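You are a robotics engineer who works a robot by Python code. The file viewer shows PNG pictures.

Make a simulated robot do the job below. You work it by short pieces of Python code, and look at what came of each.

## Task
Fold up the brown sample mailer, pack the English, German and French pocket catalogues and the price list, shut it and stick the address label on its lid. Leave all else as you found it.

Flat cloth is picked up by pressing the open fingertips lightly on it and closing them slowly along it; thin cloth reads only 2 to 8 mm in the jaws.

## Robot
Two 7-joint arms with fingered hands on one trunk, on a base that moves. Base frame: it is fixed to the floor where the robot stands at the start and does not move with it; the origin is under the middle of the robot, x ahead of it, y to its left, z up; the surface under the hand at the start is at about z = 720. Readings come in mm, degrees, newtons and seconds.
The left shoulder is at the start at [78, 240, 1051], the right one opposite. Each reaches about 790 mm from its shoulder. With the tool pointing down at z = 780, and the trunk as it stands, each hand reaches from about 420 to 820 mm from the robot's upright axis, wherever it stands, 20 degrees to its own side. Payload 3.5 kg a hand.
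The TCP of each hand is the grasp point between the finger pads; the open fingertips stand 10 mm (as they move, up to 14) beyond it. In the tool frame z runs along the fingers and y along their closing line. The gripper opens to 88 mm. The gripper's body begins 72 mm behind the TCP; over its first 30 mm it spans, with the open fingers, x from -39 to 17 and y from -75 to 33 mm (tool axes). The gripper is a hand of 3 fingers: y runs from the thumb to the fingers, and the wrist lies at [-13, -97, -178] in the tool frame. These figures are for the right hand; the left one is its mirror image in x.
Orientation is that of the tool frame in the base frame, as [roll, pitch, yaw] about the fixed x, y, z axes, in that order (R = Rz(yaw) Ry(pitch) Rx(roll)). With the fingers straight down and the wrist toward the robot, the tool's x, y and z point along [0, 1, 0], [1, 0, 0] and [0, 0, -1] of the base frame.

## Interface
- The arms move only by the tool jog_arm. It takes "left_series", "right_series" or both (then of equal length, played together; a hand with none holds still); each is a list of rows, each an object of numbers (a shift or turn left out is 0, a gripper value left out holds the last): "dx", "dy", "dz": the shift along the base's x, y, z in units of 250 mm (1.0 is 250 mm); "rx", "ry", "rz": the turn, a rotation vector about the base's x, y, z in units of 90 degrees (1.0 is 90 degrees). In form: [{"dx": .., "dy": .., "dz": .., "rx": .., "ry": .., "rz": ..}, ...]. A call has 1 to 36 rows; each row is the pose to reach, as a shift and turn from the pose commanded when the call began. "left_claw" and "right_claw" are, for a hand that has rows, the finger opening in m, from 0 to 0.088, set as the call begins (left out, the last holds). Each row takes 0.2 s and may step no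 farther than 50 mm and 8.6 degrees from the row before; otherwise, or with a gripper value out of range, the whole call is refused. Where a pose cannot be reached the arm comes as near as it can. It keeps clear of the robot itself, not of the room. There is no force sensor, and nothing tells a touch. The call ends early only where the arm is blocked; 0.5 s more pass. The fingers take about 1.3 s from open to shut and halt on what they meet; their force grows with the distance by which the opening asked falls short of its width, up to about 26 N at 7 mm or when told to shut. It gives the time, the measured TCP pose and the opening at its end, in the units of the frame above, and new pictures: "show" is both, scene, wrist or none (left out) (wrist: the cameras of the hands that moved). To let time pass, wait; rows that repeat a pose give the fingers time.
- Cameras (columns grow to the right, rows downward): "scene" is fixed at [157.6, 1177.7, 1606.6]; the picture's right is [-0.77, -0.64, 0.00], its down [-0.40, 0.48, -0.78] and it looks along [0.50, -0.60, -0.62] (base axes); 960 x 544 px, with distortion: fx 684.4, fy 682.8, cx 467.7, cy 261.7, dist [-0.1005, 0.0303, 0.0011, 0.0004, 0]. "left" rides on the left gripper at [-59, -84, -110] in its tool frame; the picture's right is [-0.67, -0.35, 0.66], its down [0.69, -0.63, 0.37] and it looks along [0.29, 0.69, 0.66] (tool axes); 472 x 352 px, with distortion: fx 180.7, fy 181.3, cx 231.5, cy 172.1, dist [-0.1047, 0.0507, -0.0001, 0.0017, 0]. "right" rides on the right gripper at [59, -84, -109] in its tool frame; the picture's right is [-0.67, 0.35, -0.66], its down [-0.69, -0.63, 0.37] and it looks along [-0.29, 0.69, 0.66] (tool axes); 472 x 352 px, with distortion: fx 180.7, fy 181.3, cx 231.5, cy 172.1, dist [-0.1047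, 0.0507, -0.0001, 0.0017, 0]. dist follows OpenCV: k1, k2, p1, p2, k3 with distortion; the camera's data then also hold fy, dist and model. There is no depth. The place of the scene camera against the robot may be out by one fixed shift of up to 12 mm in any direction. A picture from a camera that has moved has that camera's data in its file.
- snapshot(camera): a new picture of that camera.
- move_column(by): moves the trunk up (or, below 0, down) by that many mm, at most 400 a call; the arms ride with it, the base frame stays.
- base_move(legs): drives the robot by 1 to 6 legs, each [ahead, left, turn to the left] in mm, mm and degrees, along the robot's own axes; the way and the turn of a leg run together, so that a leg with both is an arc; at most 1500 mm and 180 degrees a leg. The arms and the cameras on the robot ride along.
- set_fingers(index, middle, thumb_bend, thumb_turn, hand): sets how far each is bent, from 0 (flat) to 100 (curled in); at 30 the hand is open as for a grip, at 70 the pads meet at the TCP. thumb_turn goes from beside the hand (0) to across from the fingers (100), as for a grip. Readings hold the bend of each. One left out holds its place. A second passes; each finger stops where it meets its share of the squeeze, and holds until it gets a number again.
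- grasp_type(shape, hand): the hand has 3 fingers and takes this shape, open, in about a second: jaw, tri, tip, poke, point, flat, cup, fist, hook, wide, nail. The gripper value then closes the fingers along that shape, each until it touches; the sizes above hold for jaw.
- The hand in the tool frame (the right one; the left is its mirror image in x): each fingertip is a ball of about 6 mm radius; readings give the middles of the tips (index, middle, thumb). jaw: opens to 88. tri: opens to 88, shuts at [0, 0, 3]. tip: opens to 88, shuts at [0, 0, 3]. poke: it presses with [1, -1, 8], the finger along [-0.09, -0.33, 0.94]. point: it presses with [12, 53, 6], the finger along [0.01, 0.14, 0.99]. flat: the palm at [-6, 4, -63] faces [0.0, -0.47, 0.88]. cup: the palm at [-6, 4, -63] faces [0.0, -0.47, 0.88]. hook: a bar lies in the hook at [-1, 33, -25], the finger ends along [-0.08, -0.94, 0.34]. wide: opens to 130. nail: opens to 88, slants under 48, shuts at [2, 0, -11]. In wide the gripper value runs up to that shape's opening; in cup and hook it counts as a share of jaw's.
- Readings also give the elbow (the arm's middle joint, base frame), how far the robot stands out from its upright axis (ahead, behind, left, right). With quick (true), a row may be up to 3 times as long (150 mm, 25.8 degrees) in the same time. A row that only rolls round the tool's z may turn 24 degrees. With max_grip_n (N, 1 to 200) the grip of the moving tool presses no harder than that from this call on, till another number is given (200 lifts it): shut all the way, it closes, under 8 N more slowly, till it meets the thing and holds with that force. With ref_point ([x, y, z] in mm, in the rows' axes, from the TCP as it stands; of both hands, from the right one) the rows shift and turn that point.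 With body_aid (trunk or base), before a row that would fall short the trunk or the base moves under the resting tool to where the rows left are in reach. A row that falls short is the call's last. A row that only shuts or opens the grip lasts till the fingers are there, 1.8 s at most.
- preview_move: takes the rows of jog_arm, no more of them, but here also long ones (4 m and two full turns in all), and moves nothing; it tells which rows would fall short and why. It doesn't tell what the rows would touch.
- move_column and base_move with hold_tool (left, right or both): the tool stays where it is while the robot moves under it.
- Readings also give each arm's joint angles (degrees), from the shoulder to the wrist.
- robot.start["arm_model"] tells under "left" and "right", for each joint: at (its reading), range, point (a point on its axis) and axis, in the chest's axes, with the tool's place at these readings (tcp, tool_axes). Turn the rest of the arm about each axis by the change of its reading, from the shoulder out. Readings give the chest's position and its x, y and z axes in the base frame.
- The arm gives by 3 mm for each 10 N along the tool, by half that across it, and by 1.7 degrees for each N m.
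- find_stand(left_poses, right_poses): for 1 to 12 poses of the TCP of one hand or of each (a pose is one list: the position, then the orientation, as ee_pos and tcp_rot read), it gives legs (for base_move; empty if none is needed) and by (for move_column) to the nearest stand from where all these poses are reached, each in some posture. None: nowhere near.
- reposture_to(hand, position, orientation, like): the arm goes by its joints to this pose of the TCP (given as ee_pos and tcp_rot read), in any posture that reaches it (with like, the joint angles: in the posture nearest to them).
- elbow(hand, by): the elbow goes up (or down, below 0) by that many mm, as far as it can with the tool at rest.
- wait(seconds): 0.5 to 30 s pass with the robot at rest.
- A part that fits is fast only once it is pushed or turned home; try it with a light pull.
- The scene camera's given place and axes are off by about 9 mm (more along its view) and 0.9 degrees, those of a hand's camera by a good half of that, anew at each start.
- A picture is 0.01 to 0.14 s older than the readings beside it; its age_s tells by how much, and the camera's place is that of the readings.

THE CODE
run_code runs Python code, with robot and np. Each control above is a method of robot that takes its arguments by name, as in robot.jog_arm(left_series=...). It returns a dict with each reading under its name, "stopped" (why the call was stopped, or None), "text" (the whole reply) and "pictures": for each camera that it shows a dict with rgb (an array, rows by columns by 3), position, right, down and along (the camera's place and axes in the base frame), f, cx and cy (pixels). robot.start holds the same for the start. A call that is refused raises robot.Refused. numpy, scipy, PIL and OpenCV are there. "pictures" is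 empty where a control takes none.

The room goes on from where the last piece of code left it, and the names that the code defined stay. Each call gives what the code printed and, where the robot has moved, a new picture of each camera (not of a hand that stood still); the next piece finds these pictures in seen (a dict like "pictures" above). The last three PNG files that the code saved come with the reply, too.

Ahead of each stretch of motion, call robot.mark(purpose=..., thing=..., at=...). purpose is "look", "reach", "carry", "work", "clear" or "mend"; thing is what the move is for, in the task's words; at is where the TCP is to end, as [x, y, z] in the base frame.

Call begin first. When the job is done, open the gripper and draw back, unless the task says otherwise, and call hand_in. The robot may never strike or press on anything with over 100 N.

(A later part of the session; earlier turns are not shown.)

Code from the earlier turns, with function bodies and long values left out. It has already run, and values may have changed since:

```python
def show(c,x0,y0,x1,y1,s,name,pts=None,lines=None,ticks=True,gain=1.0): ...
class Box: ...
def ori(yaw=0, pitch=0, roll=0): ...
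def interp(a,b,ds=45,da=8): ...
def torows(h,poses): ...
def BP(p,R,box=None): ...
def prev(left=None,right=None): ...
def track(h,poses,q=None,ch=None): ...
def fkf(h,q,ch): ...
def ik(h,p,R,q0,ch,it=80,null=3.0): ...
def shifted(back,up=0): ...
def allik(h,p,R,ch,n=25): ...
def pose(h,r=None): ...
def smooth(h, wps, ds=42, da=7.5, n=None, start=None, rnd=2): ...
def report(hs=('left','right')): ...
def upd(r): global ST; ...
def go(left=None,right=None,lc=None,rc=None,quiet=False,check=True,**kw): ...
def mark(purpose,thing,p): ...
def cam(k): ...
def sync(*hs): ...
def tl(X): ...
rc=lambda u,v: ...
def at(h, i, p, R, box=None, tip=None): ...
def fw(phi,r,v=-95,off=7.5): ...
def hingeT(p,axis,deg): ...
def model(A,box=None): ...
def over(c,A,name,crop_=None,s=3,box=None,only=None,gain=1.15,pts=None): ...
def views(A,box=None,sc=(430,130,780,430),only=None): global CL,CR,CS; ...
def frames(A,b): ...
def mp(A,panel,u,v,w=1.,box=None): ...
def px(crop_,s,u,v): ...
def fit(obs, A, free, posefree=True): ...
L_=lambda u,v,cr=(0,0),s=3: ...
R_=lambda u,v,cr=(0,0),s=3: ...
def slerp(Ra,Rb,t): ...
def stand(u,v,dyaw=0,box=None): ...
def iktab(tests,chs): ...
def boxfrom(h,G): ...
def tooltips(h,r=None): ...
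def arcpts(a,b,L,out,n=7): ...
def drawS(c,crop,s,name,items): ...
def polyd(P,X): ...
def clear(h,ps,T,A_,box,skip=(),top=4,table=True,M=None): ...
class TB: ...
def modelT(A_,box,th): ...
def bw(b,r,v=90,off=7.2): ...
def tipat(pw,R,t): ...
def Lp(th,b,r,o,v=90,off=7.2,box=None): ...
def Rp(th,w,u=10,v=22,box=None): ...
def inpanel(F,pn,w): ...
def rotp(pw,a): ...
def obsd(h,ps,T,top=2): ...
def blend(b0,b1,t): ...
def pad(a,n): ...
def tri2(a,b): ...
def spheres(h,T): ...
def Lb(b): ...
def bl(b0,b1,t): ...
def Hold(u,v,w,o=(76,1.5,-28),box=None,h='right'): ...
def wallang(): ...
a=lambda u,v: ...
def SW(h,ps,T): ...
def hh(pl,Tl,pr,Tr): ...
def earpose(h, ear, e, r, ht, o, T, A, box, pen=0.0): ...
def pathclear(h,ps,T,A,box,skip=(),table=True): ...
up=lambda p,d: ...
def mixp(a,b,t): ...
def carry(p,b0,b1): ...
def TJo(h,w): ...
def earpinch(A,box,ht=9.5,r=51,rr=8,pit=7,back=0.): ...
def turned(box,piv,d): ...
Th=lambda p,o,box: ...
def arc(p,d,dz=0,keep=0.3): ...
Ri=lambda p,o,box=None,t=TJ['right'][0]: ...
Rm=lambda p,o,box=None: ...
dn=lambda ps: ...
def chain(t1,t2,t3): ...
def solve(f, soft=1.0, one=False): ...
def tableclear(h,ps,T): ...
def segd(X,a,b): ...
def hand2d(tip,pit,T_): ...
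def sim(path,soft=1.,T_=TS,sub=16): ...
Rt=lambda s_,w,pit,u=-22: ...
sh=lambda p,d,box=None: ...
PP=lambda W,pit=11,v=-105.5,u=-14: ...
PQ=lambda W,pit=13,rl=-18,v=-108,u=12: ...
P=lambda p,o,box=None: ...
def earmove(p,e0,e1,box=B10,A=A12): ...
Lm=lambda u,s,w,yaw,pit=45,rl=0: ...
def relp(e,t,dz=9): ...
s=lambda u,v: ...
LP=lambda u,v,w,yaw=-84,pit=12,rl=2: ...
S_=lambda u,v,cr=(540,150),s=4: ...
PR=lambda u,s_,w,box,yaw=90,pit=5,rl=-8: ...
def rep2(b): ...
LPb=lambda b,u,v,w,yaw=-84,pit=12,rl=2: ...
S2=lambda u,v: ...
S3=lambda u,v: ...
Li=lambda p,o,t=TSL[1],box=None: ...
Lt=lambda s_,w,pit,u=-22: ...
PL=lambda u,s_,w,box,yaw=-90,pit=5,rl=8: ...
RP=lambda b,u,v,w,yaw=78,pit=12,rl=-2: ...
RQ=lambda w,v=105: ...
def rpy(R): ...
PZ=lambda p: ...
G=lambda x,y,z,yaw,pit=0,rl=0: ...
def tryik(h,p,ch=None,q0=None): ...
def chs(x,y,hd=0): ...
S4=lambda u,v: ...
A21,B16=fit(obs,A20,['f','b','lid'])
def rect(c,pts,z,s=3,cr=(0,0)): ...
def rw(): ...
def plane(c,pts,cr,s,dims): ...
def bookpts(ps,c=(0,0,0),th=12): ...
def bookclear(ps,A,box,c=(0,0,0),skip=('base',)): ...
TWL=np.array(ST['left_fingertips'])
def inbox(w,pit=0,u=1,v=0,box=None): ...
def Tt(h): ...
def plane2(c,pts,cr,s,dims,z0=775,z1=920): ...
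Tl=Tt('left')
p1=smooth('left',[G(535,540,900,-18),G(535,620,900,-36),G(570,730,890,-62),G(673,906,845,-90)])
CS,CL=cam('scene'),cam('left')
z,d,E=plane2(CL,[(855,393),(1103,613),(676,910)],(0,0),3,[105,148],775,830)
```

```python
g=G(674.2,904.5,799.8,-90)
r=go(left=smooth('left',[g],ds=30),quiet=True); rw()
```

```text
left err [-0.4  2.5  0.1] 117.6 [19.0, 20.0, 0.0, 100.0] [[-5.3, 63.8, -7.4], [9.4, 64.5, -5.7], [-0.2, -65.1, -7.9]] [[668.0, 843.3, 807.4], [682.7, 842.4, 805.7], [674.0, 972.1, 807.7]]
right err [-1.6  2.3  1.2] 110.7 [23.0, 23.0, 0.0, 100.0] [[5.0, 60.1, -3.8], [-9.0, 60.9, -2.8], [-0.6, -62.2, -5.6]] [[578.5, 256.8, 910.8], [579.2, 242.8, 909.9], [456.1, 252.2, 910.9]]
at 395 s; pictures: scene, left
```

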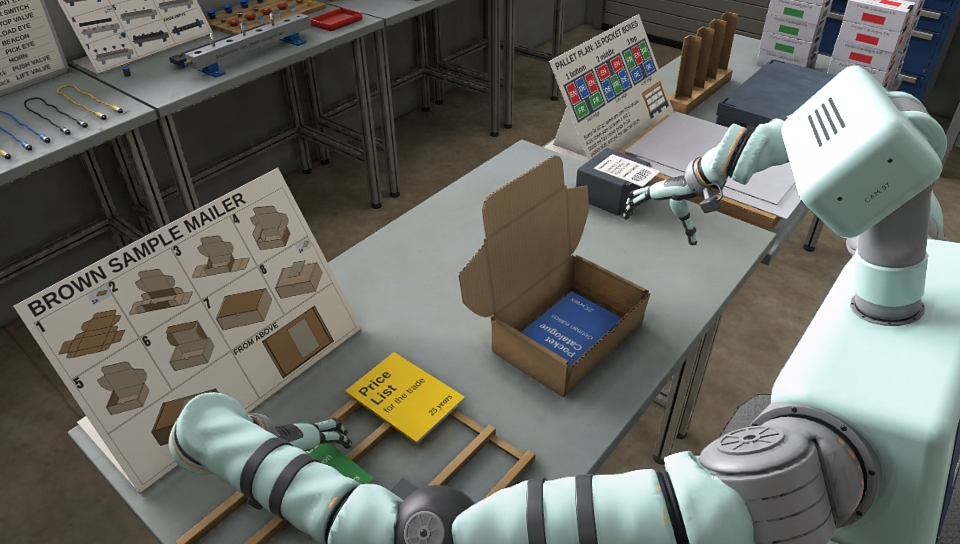

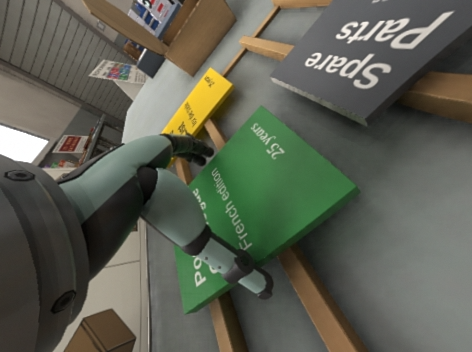

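```python
g=G(675,903.5,798.2,-90)
r=go(left=[g],lc=0,quiet=True); r=upd(robot.wait(seconds=1.5)); rw()
CL=cam('left'); show(CL,0,0,472,352,3,'b.png')
```

```text
left err [0.6 1.  0.5] 99.6 [30.0, 29.0, 0.0, 97.0] [[-5.2, 52.2, -0.5], [8.7, 52.2, 2.1], [0.3, -61.1, -3.8]] [[669.9, 852.3, 798.9], [683.8, 852.2, 796.3], [676.4, 965.6, 802.8]]
right err [-1.7  1.9  1. ] 110.7 [23.0, 23.0, 0.0, 100.0] [[5.0, 60.1, -3.8], [-9.0, 60.9, -2.8], [-0.6, -62.2, -5.6]] [[578.4, 256.4, 910.6], [579.1, 242.4, 909.7], [456.0, 251.8, 910.7]]
at 398 s; pictures: scene, left, b.png
```

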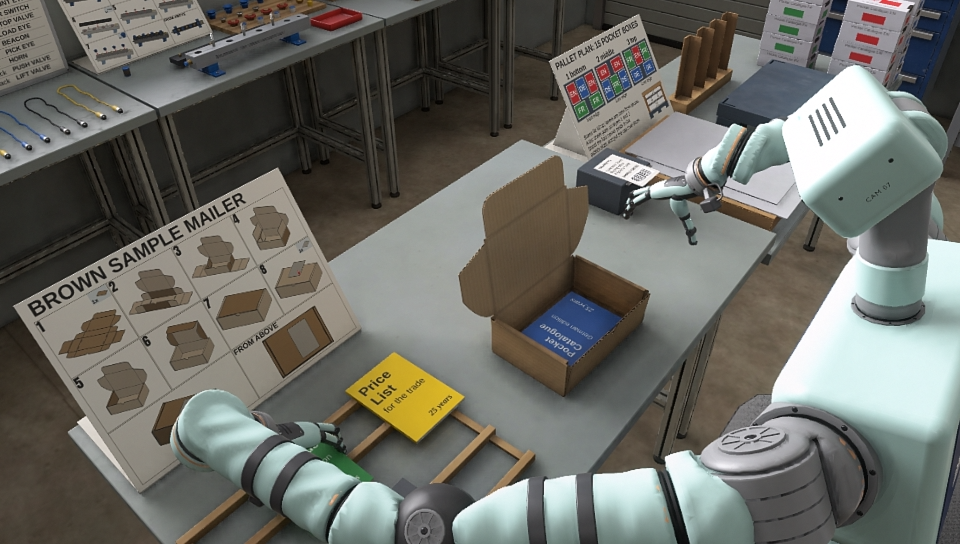

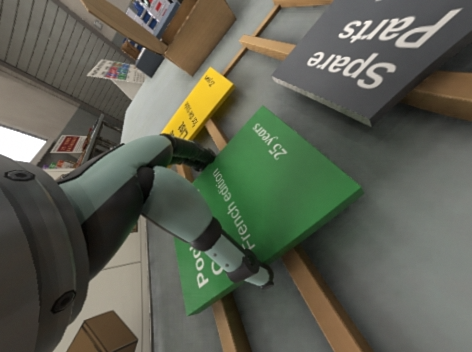

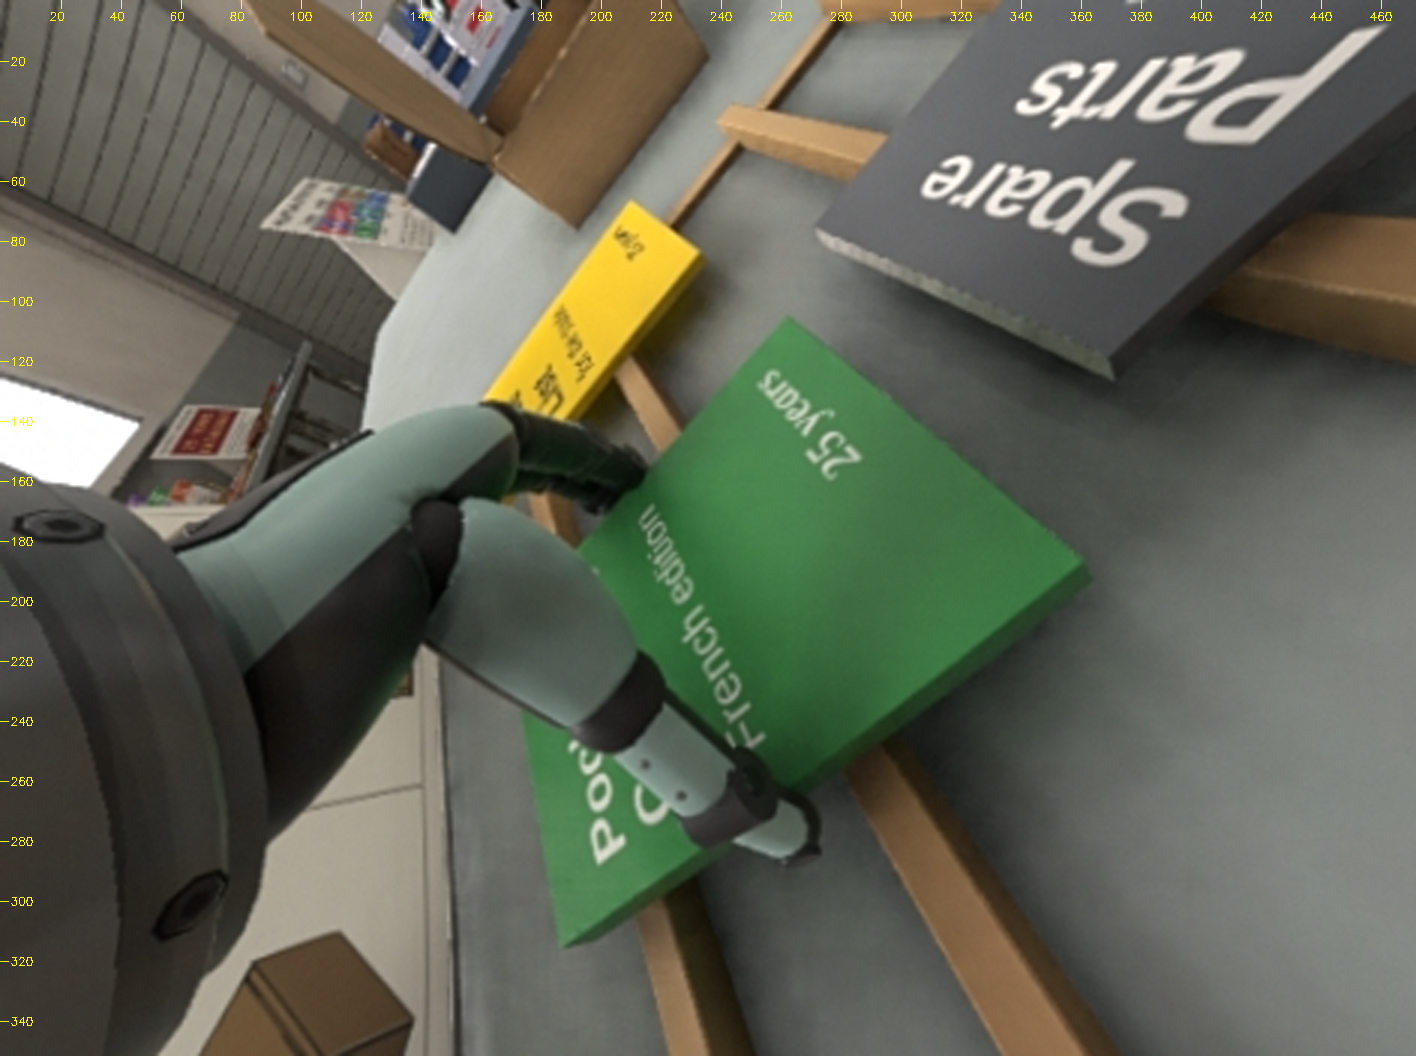

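```python
mark('carry','French pocket catalogue',inbox(31))
p1=smooth('left',[G(675,903,830,-90),G(650,870,865,-84)],ds=30)
r=go(left=p1,quiet=True); rw()
CL=cam('left'); show(CL,0,0,472,352,3,'b.png')
```

```text
left err [0.9 1.5 2.2] 96.2 [30.0, 29.0, 0.0, 97.0] [[-5.2, 52.2, -0.5], [8.7, 52.2, 2.1], [0.3, -61.1, -3.8]] [[650.8, 819.0, 867.3], [664.7, 820.4, 864.8], [645.2, 932.3, 871.4]]
right err [-1.5  2.2  1.1] 110.7 [23.0, 23.0, 0.0, 100.0] [[5.0, 60.1, -3.8], [-9.0, 60.9, -2.8], [-0.6, -62.2, -5.6]] [[578.6, 256.7, 910.7], [579.3, 242.7, 909.8], [456.2, 252.1, 910.8]]
at 399 s; pictures: scene, left, b.png
```

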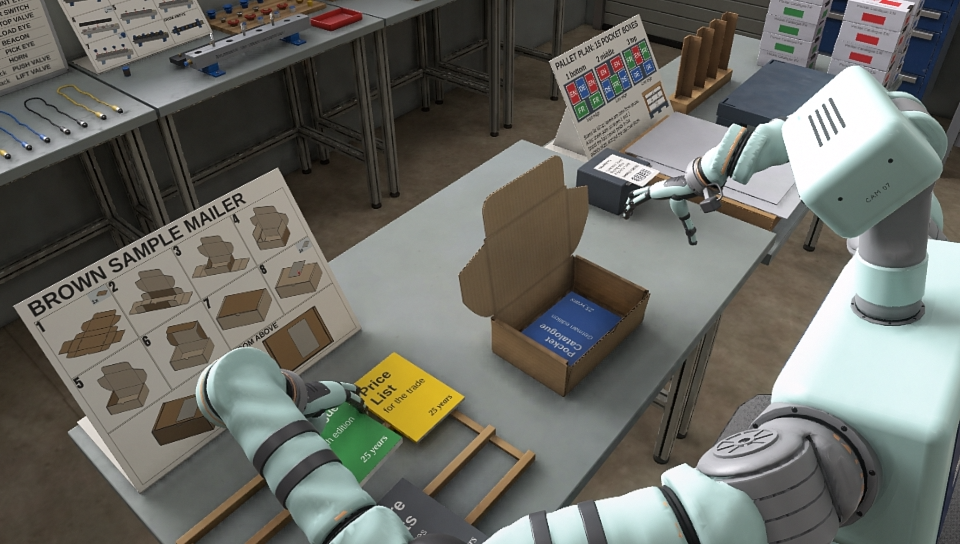

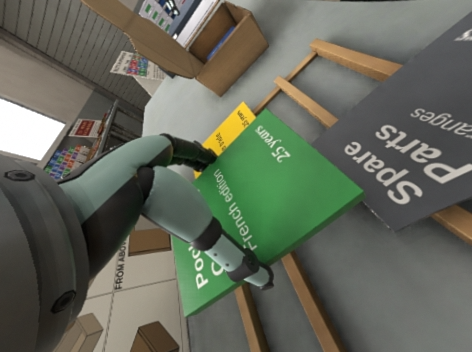

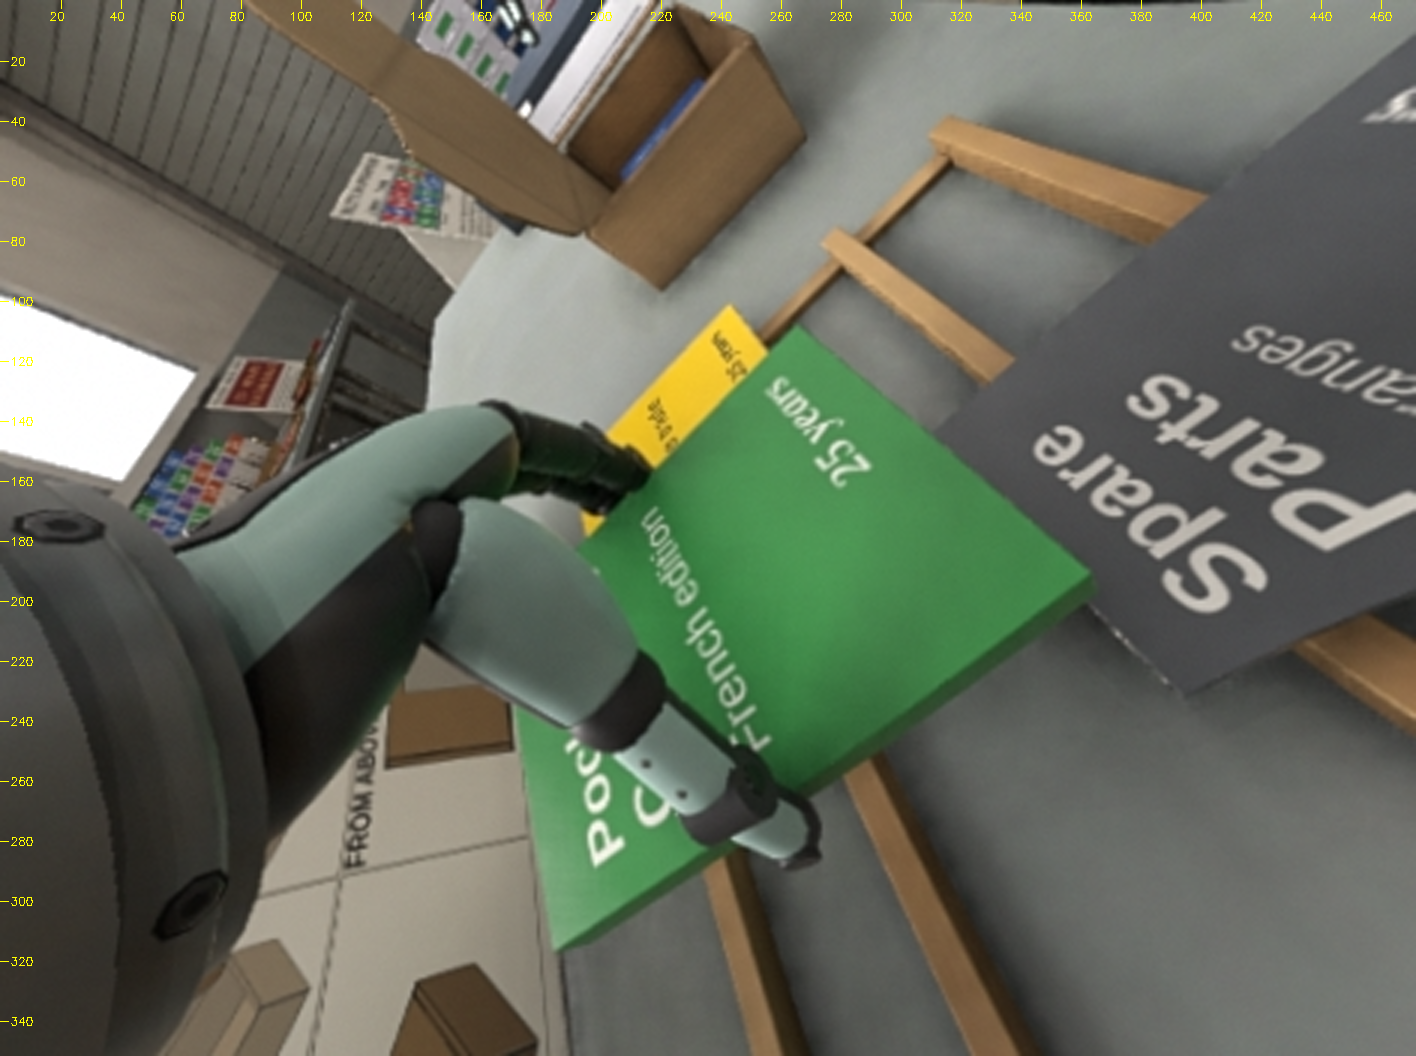

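```python
p1=smooth('left',[G(530,730,888,-58),G(518,570,895,-22),inbox(108,0,-1,1),inbox(78,0,1,2)])
Tl=Tt('left')
print(pathclear('left',p1,Tl,A21,B16,skip=('base',),table=False),min(bookclear(p,A21,B16,(-3,-4.4,-2)) for p in p1))
assert min(bookclear(p,A21,B16,(-3,-4.4,-2)) for p in p1)[0]>10
r=go(left=p1,quiet=True); rw()
print(B16.L(pose('left')[0]))
CL=cam('left'); over(CL,A21,'b.png',None,3,B16,None)
```

```text
((15.4, 'f', 'th7'), 13) (21.7, 'f')
left err [-1.4  3.5 -0.2] 95.7 [32.0, 30.0, 0.0, 97.0] [[-5.8, 49.7, 0.7], [9.2, 50.9, 2.5], [0.4, -62.2, -3.6]] [[607.4, 447.8, 859.9], [609.6, 462.7, 858.2], [496.2, 461.0, 864.6]]
right err [-0.5  0.9  1.4] 110.7 [23.0, 23.0, 0.0, 100.0] [[5.0, 60.1, -3.8], [-9.0, 60.9, -2.8], [-0.6, -62.2, -5.6]] [[579.6, 255.4, 911.0], [580.3, 241.4, 910.0], [457.2, 250.8, 911.1]]
[-0.56107322  5.38606462 77.8       ]
at 403 s; pictures: scene, left, b.png
```

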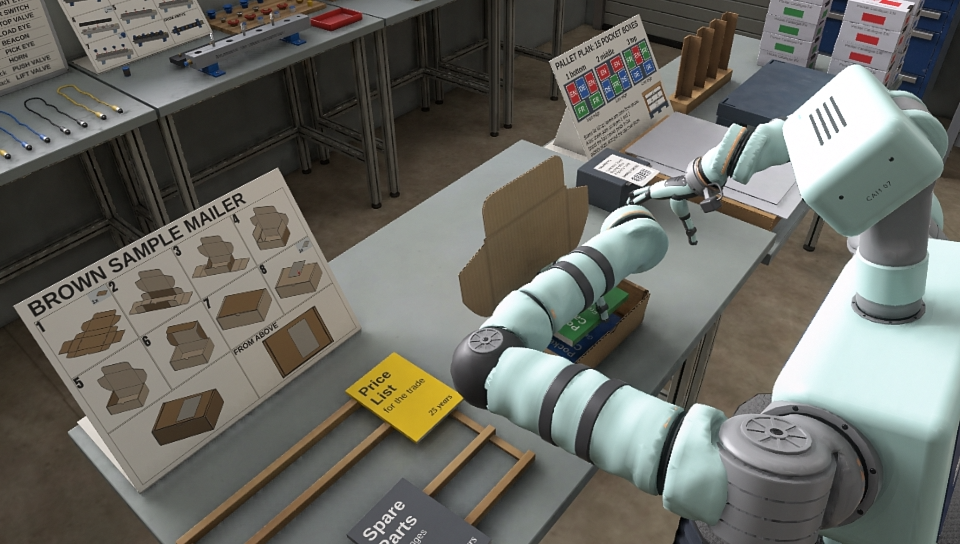

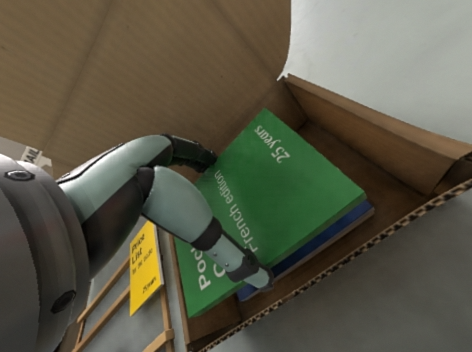

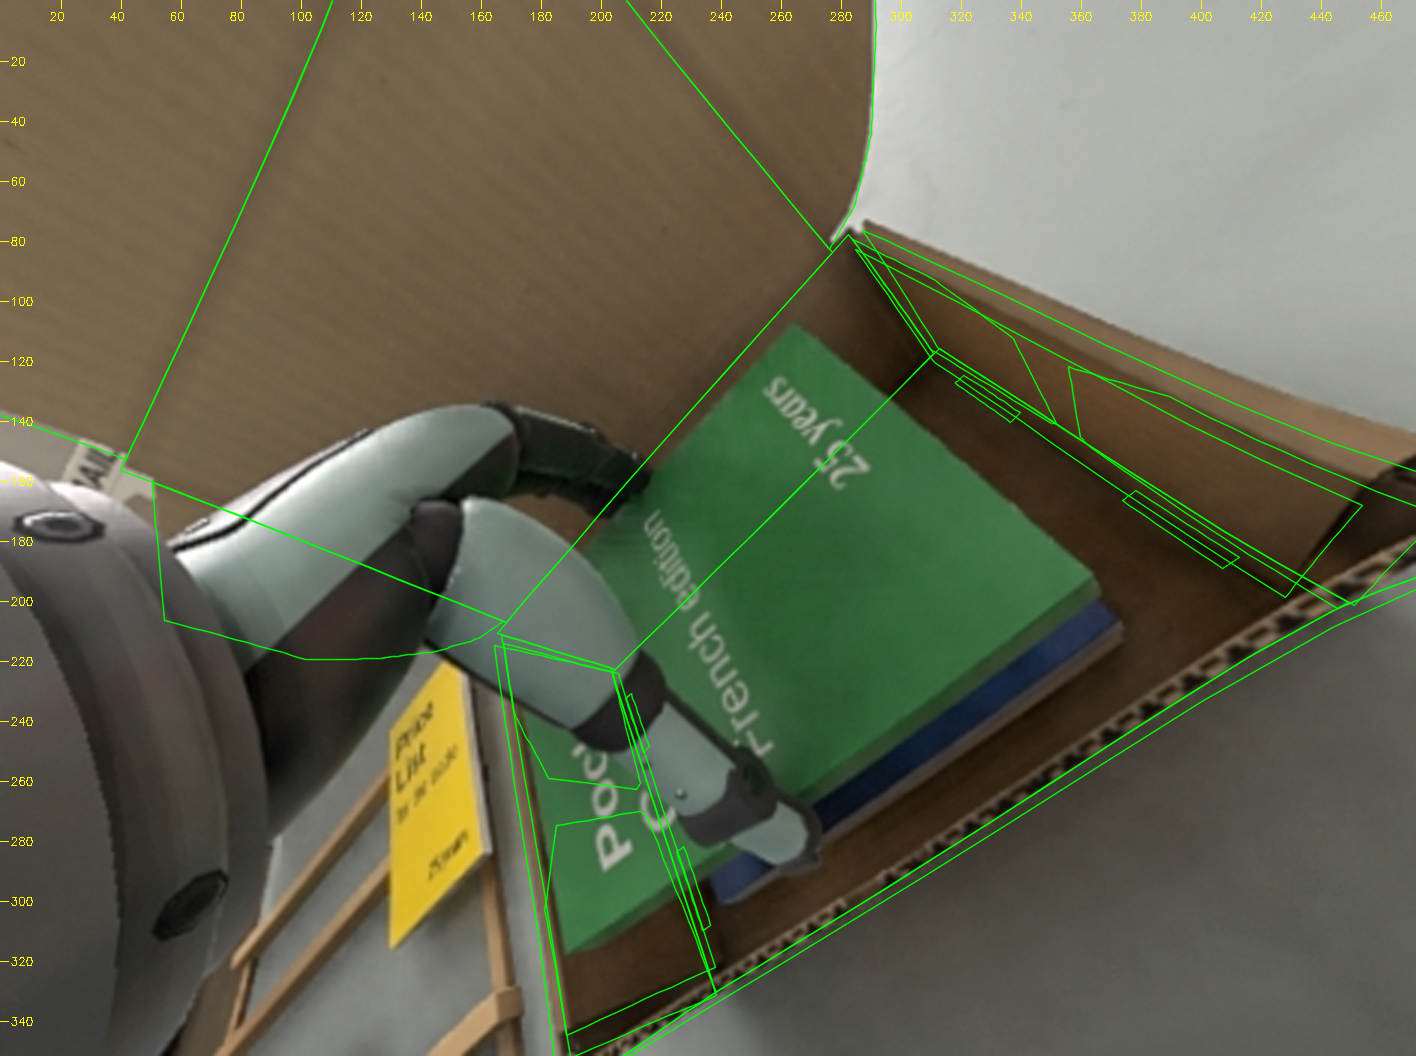

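```python
pl=smooth('left',[inbox(30.5,0,4,1.5)],ds=30)
r=go(left=pl,quiet=True); rw(); print(B16.L(pose('left')[0]))
mark('clear','French pocket catalogue',inbox(100,0,0,0))
r=go(left=[pl[-1]],lc=109,quiet=True); rw()
print(B16.L(pose('left')[0]))
CL=cam('left'); over(CL,A21,'b.png',None,3,B16,None)
```

```text
left err [-2.4  2.1  0.1] 95.4 [32.0, 30.0, 0.0, 97.0] [[-5.8, 49.7, 0.7], [7.6, 51.3, 3.1], [0.4, -62.2, -3.6]] [[609.3, 445.7, 812.7], [611.8, 459.0, 810.4], [498.1, 459.1, 817.4]]
right err [-0.6  1.   1.6] 110.7 [23.0, 23.0, 0.0, 100.0] [[5.0, 60.1, -3.8], [-9.0, 60.9, -2.8], [-0.6, -62.2, -5.6]] [[579.5, 255.5, 911.2], [580.2, 241.5, 910.2], [457.1, 250.9, 911.3]]
[ 1.44468454  3.49214387 30.6       ]
left err [-2.6  2.1  0.4] 110.2 [23.0, 23.0, 0.0, 100.0] [[-5.4, 60.3, -4.0], [8.8, 59.9, -3.0], [-0.4, -62.4, -4.9]] [[619.7, 445.4, 817.6], [620.3, 459.6, 816.8], [497.6, 458.3, 819.0]]
right err [-0.7  0.9  1.4] 110.7 [23.0, 23.0, 0.0, 100.0] [[5.0, 60.1, -3.8], [-9.0, 60.9, -2.8], [-0.6, -62.2, -5.6]] [[579.4, 255.4, 911.0], [580.1, 241.4, 910.0], [457.0, 250.8, 911.1]]
[ 1.24497938  3.48128799 30.9       ]
at 405 s; pictures: scene, left, b.png
```

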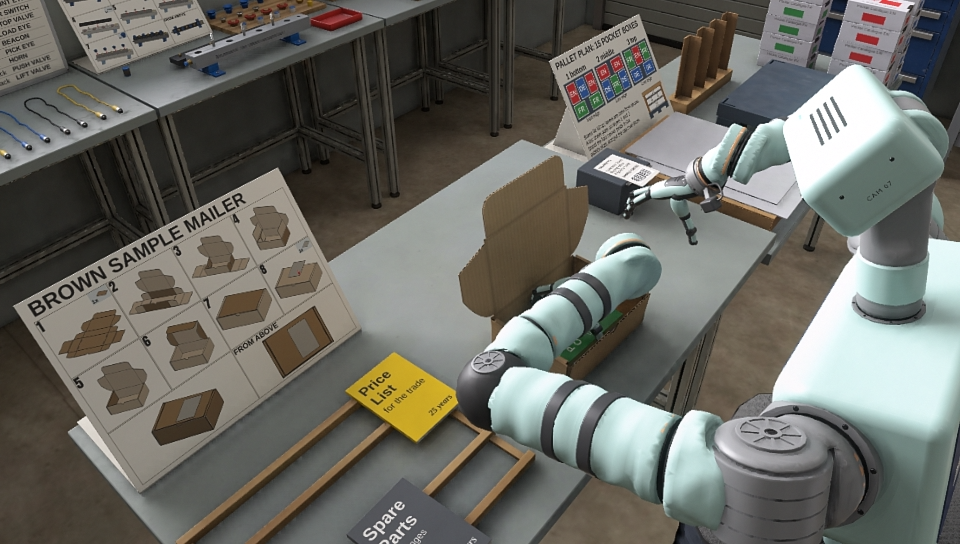

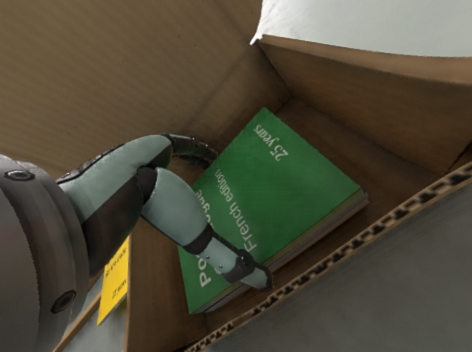

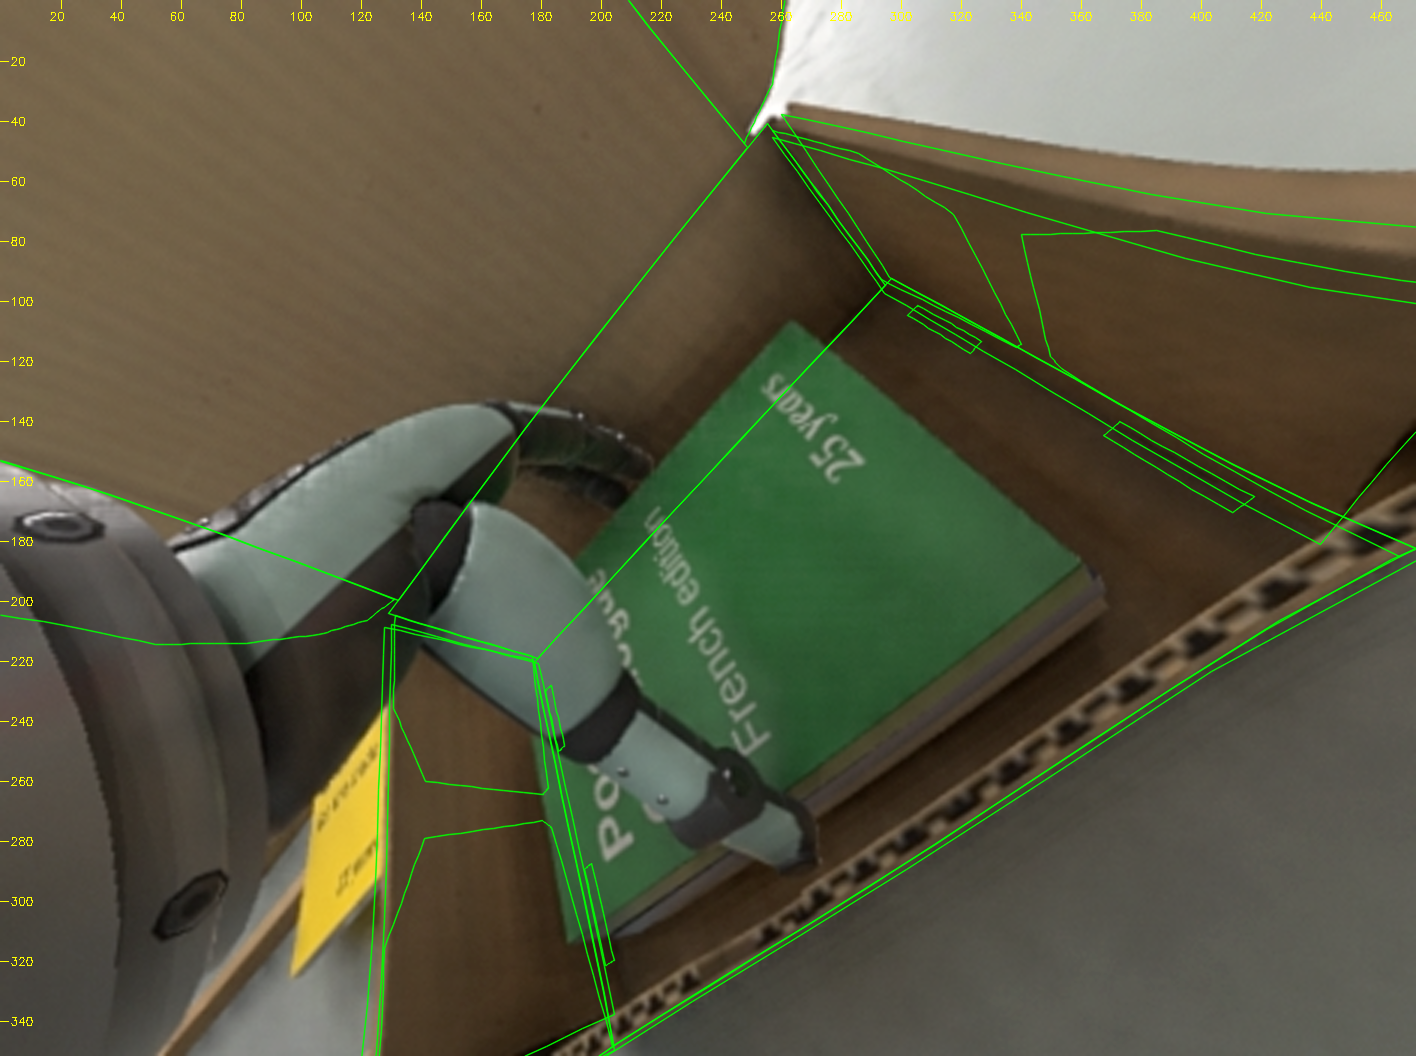

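```python
p0=smooth('left',[inbox(45,0,1.5,1.5),inbox(100,0,0,1)])
p1=smooth('left',[G(535,540,900,-20),G(545,640,895,-48),G(610,722,870,-78),G(673,723,838,-90)],start=p0[-1])
Tl=Tt('left')
print(pathclear('left',p1,TWL+np.array([[0,10,-6],[0,10,-6],[0,-6,-5]]),A21,B16,skip=('base',),table=False))
r=go(left=p0,quiet=True)
mark('reach','price list',(np.array([675,723,796.]),None))
r=go(left=p1,lc=116,quiet=True); rw()
CS,CL=cam('scene'),cam('left')
show(CL,0,0,472,352,3,'b.png')
```

```text
((19.0, 'lid', 'mid6'), 0)
left err [2.7 2.2 0.4] 116.9 [20.0, 20.0, 0.0, 100.0] [[-5.3, 63.9, -7.0], [10.6, 64.0, -5.2], [0.8, -65.2, -7.0]] [[670.3, 661.3, 845.5], [686.2, 661.2, 843.8], [676.6, 790.4, 845.3]]
right err [-1.4  2.   0.6] 110.7 [23.0, 23.0, 0.0, 100.0] [[5.0, 60.1, -3.8], [-9.0, 60.9, -2.8], [-0.6, -62.2, -5.6]] [[578.7, 256.5, 910.2], [579.4, 242.5, 909.3], [456.3, 251.9, 910.3]]
at 410 s; pictures: scene, left, b.png
```

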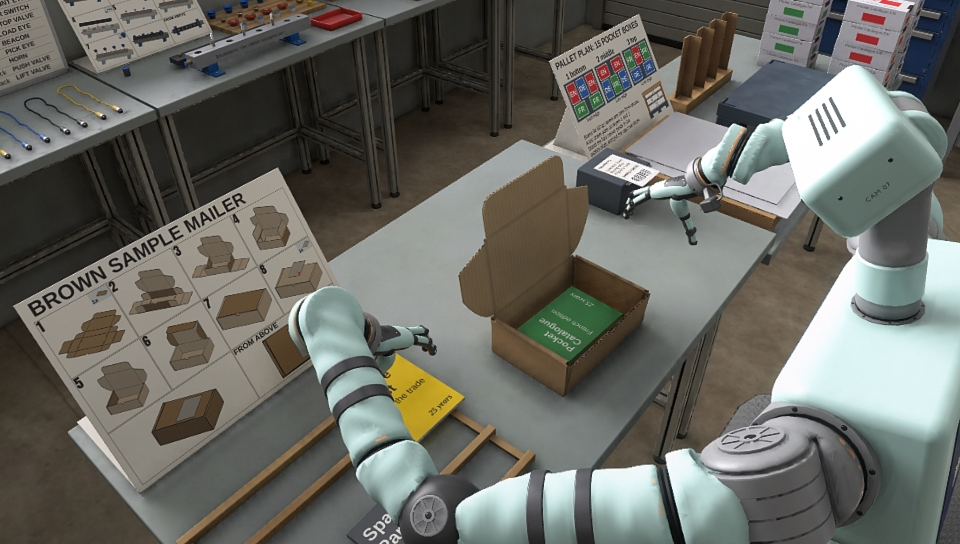

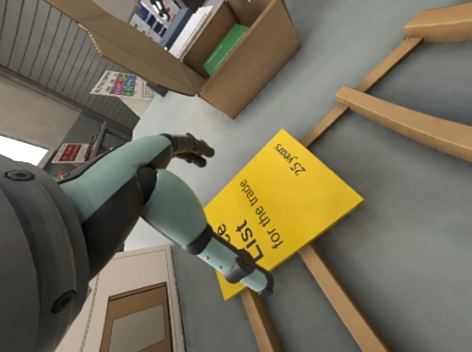

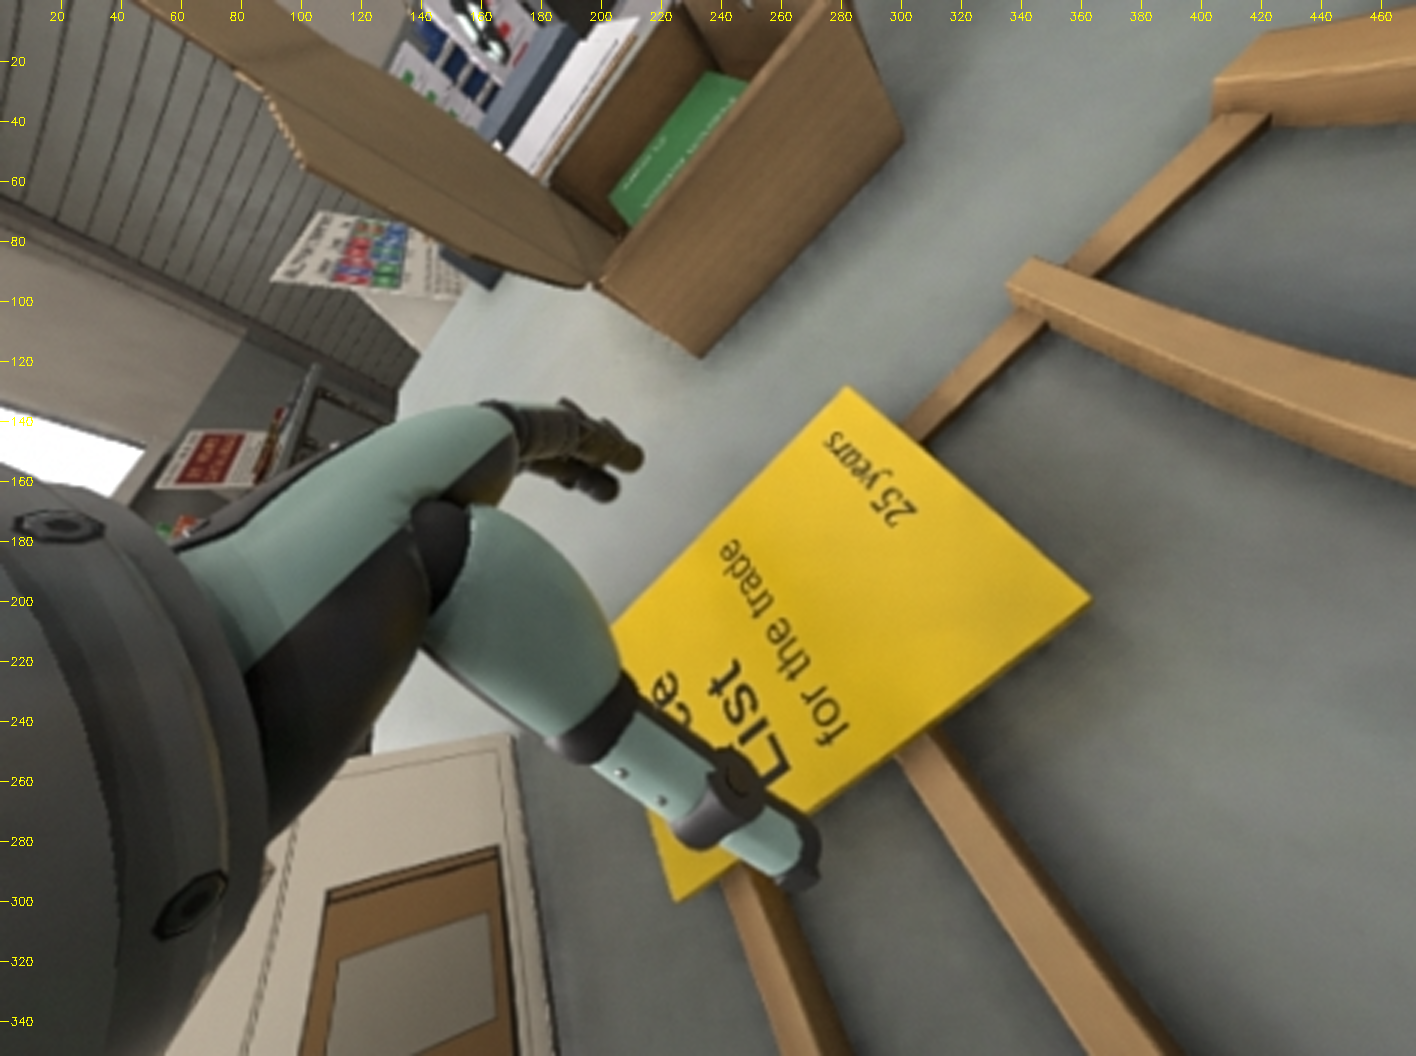

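```python
show(CL,200,110,400,320,7,'b.png',gain=1.2)
pts=[(847,385),(1092,597),(676,902)]
z,d,E=plane2(CL,pts,(0,0),3,[105,148],775,830);print(z,d,E.round(1))
for zz in (799,801,803): print(zz,rect(CL,pts,zz).round(1)[:,:2].tolist())
print('rails',rect(CL,[(897,757),(928,735),(1095,1050),(1170,1045),(720,885),(745,868)],795).round(1)[:,:2].tolist())
print('cross',rect(CL,[(903,428),(922,440),(1010,312),(1042,322)],789).round(1)[:,:2].tolist())
print('rail end',rect(CL,[(1006,287),(1034,258)],795).round(1)[:,:2].tolist())
```

```text
800.0 [104.8 148.3] [[599.2 669.5 800. ]
 [598.4 774.3 800. ]
 [746.7 775.2 800. ]]
799 [[599.1, 668.5], [598.3, 774.0], [747.6, 775.0]]
801 [[599.3, 670.5], [598.5, 774.5], [745.8, 775.5]]
803 [[599.4, 672.4], [598.6, 775.1], [743.9, 776.0]]
rails [[661.2, 775.8], [650.7, 775.8], [660.0, 835.7], [647.8, 837.7], [731.9, 777.0], [720.8, 777.0]]
cross [[596.9, 692.4], [595.8, 701.5], [546.7, 688.6], [545.0, 700.3]]
rail end [[542.8, 684.8], [531.1, 684.4]]
at 410 s; pictures: b.png
```

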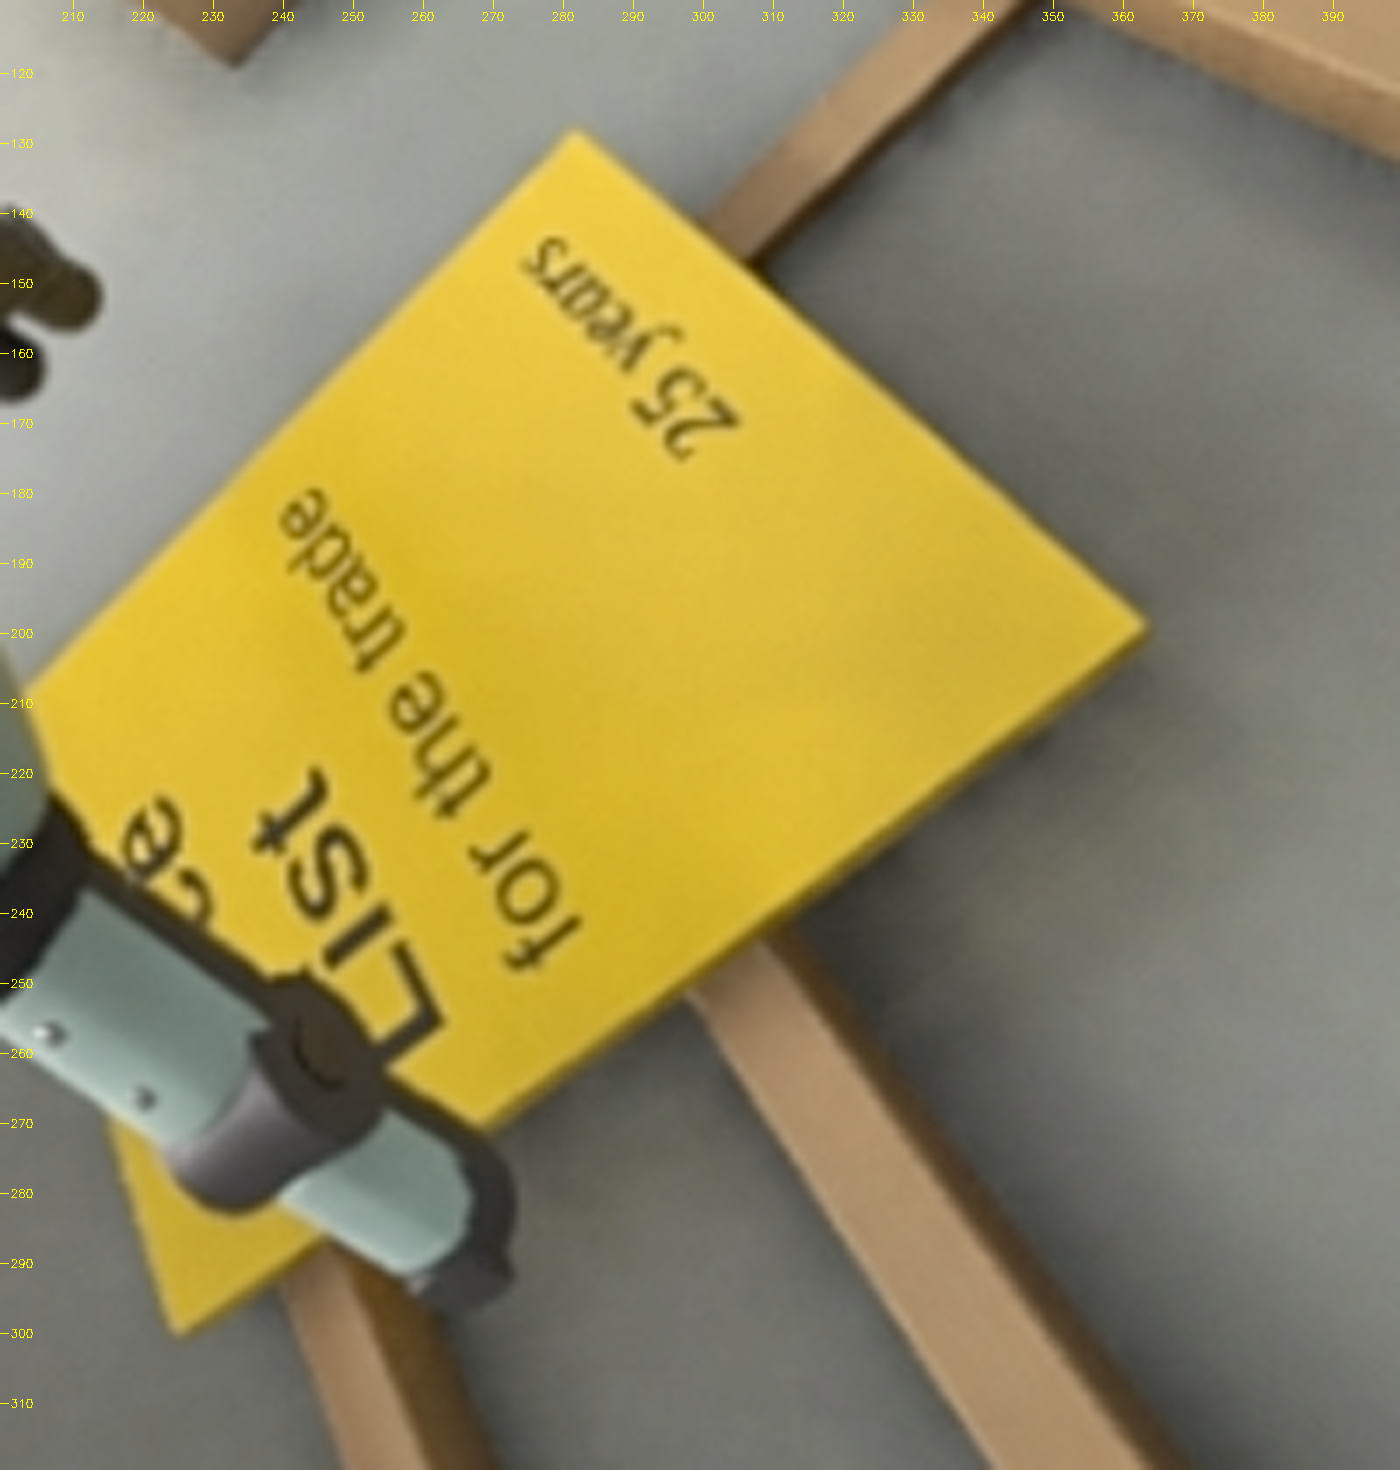

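```python
g=G(674,717.5,794.6,-89.7,2)
r=go(left=smooth('left',[G(673.5,718,815,-89.8,1.5),g],ds=30),quiet=True); rw(); print(pose('left')[0])
CL=cam('left'); show(CL,150,90,400,330,5,'b.png')
```

```text
left err [ 0.5  2.5 -1.3] 116.9 [20.0, 20.0, 0.0, 100.0] [[-5.3, 63.9, -7.0], [10.6, 64.0, -5.2], [0.8, -65.2, -7.0]] [[669.0, 656.3, 802.1], [685.0, 656.2, 800.3], [675.4, 785.4, 798.5]]
right err [-1.3  2.   0.7] 110.7 [23.0, 23.0, 0.0, 100.0] [[5.0, 60.1, -3.8], [-9.0, 60.9, -2.8], [-0.6, -62.2, -5.6]] [[578.8, 256.5, 910.3], [579.5, 242.5, 909.4], [456.4, 251.9, 910.4]]
[674.5 720.  793.3]
at 411 s; pictures: scene, left, b.png
```

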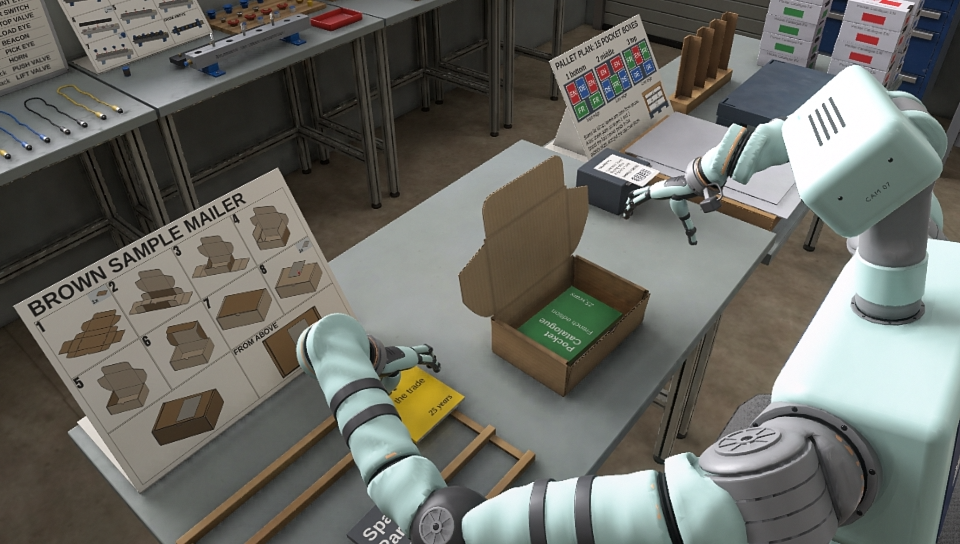

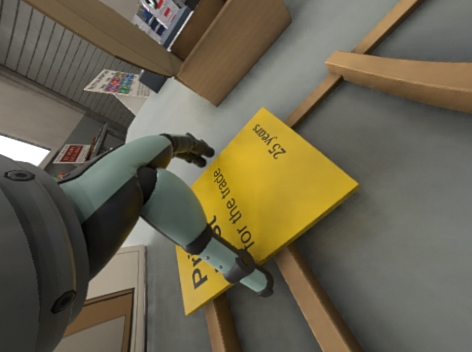

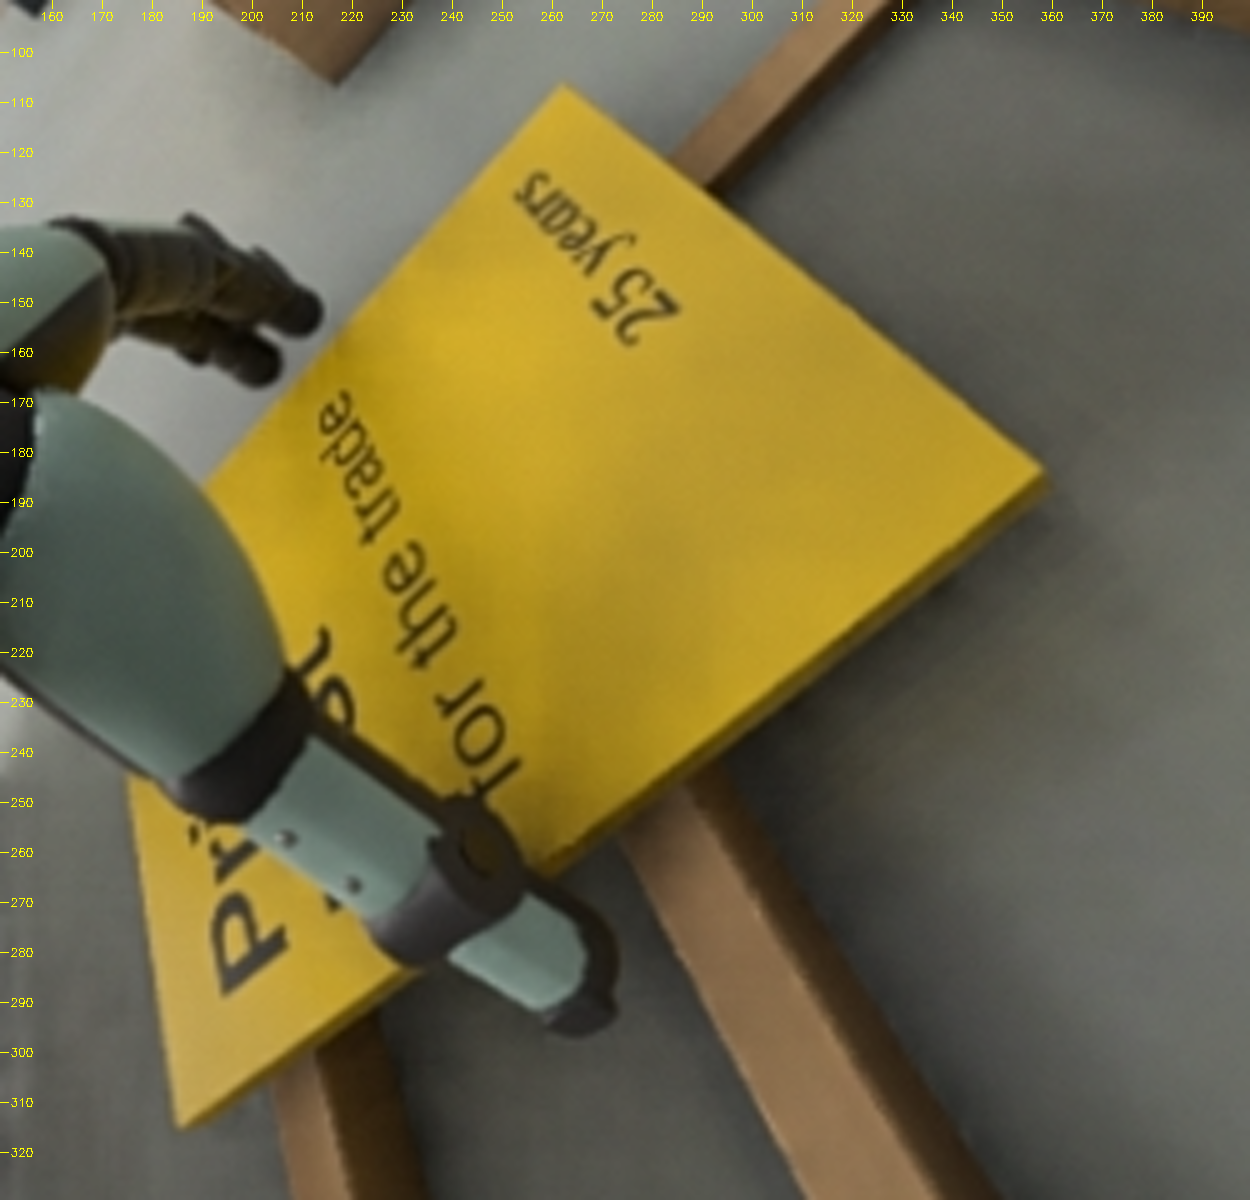

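```python
g=G(674.5,717,795.6,-89.7,2)
r=go(left=[g],lc=0,quiet=True); r=upd(robot.wait(seconds=1.5)); rw(); print(pose('left')[0])
CL=cam('left'); show(CL,150,90,400,330,5,'b.png')
```

```text
left err [2.2 3.3 1.9] 94.5 [29.0, 28.0, 8.0, 97.0] [[-5.3, 53.8, -1.1], [10.2, 52.0, 3.3], [-0.4, -58.3, -3.1]] [[671.5, 666.5, 800.1], [687.0, 668.2, 795.7], [676.2, 778.7, 799.0]]
right err [-1.4  2.   0.6] 110.7 [23.0, 23.0, 0.0, 100.0] [[5.0, 60.1, -3.8], [-9.0, 60.9, -2.8], [-0.6, -62.2, -5.6]] [[578.7, 256.5, 910.2], [579.4, 242.5, 909.3], [456.3, 251.9, 910.3]]
[676.7 720.3 797.5]
at 413 s; pictures: scene, left, b.png
```

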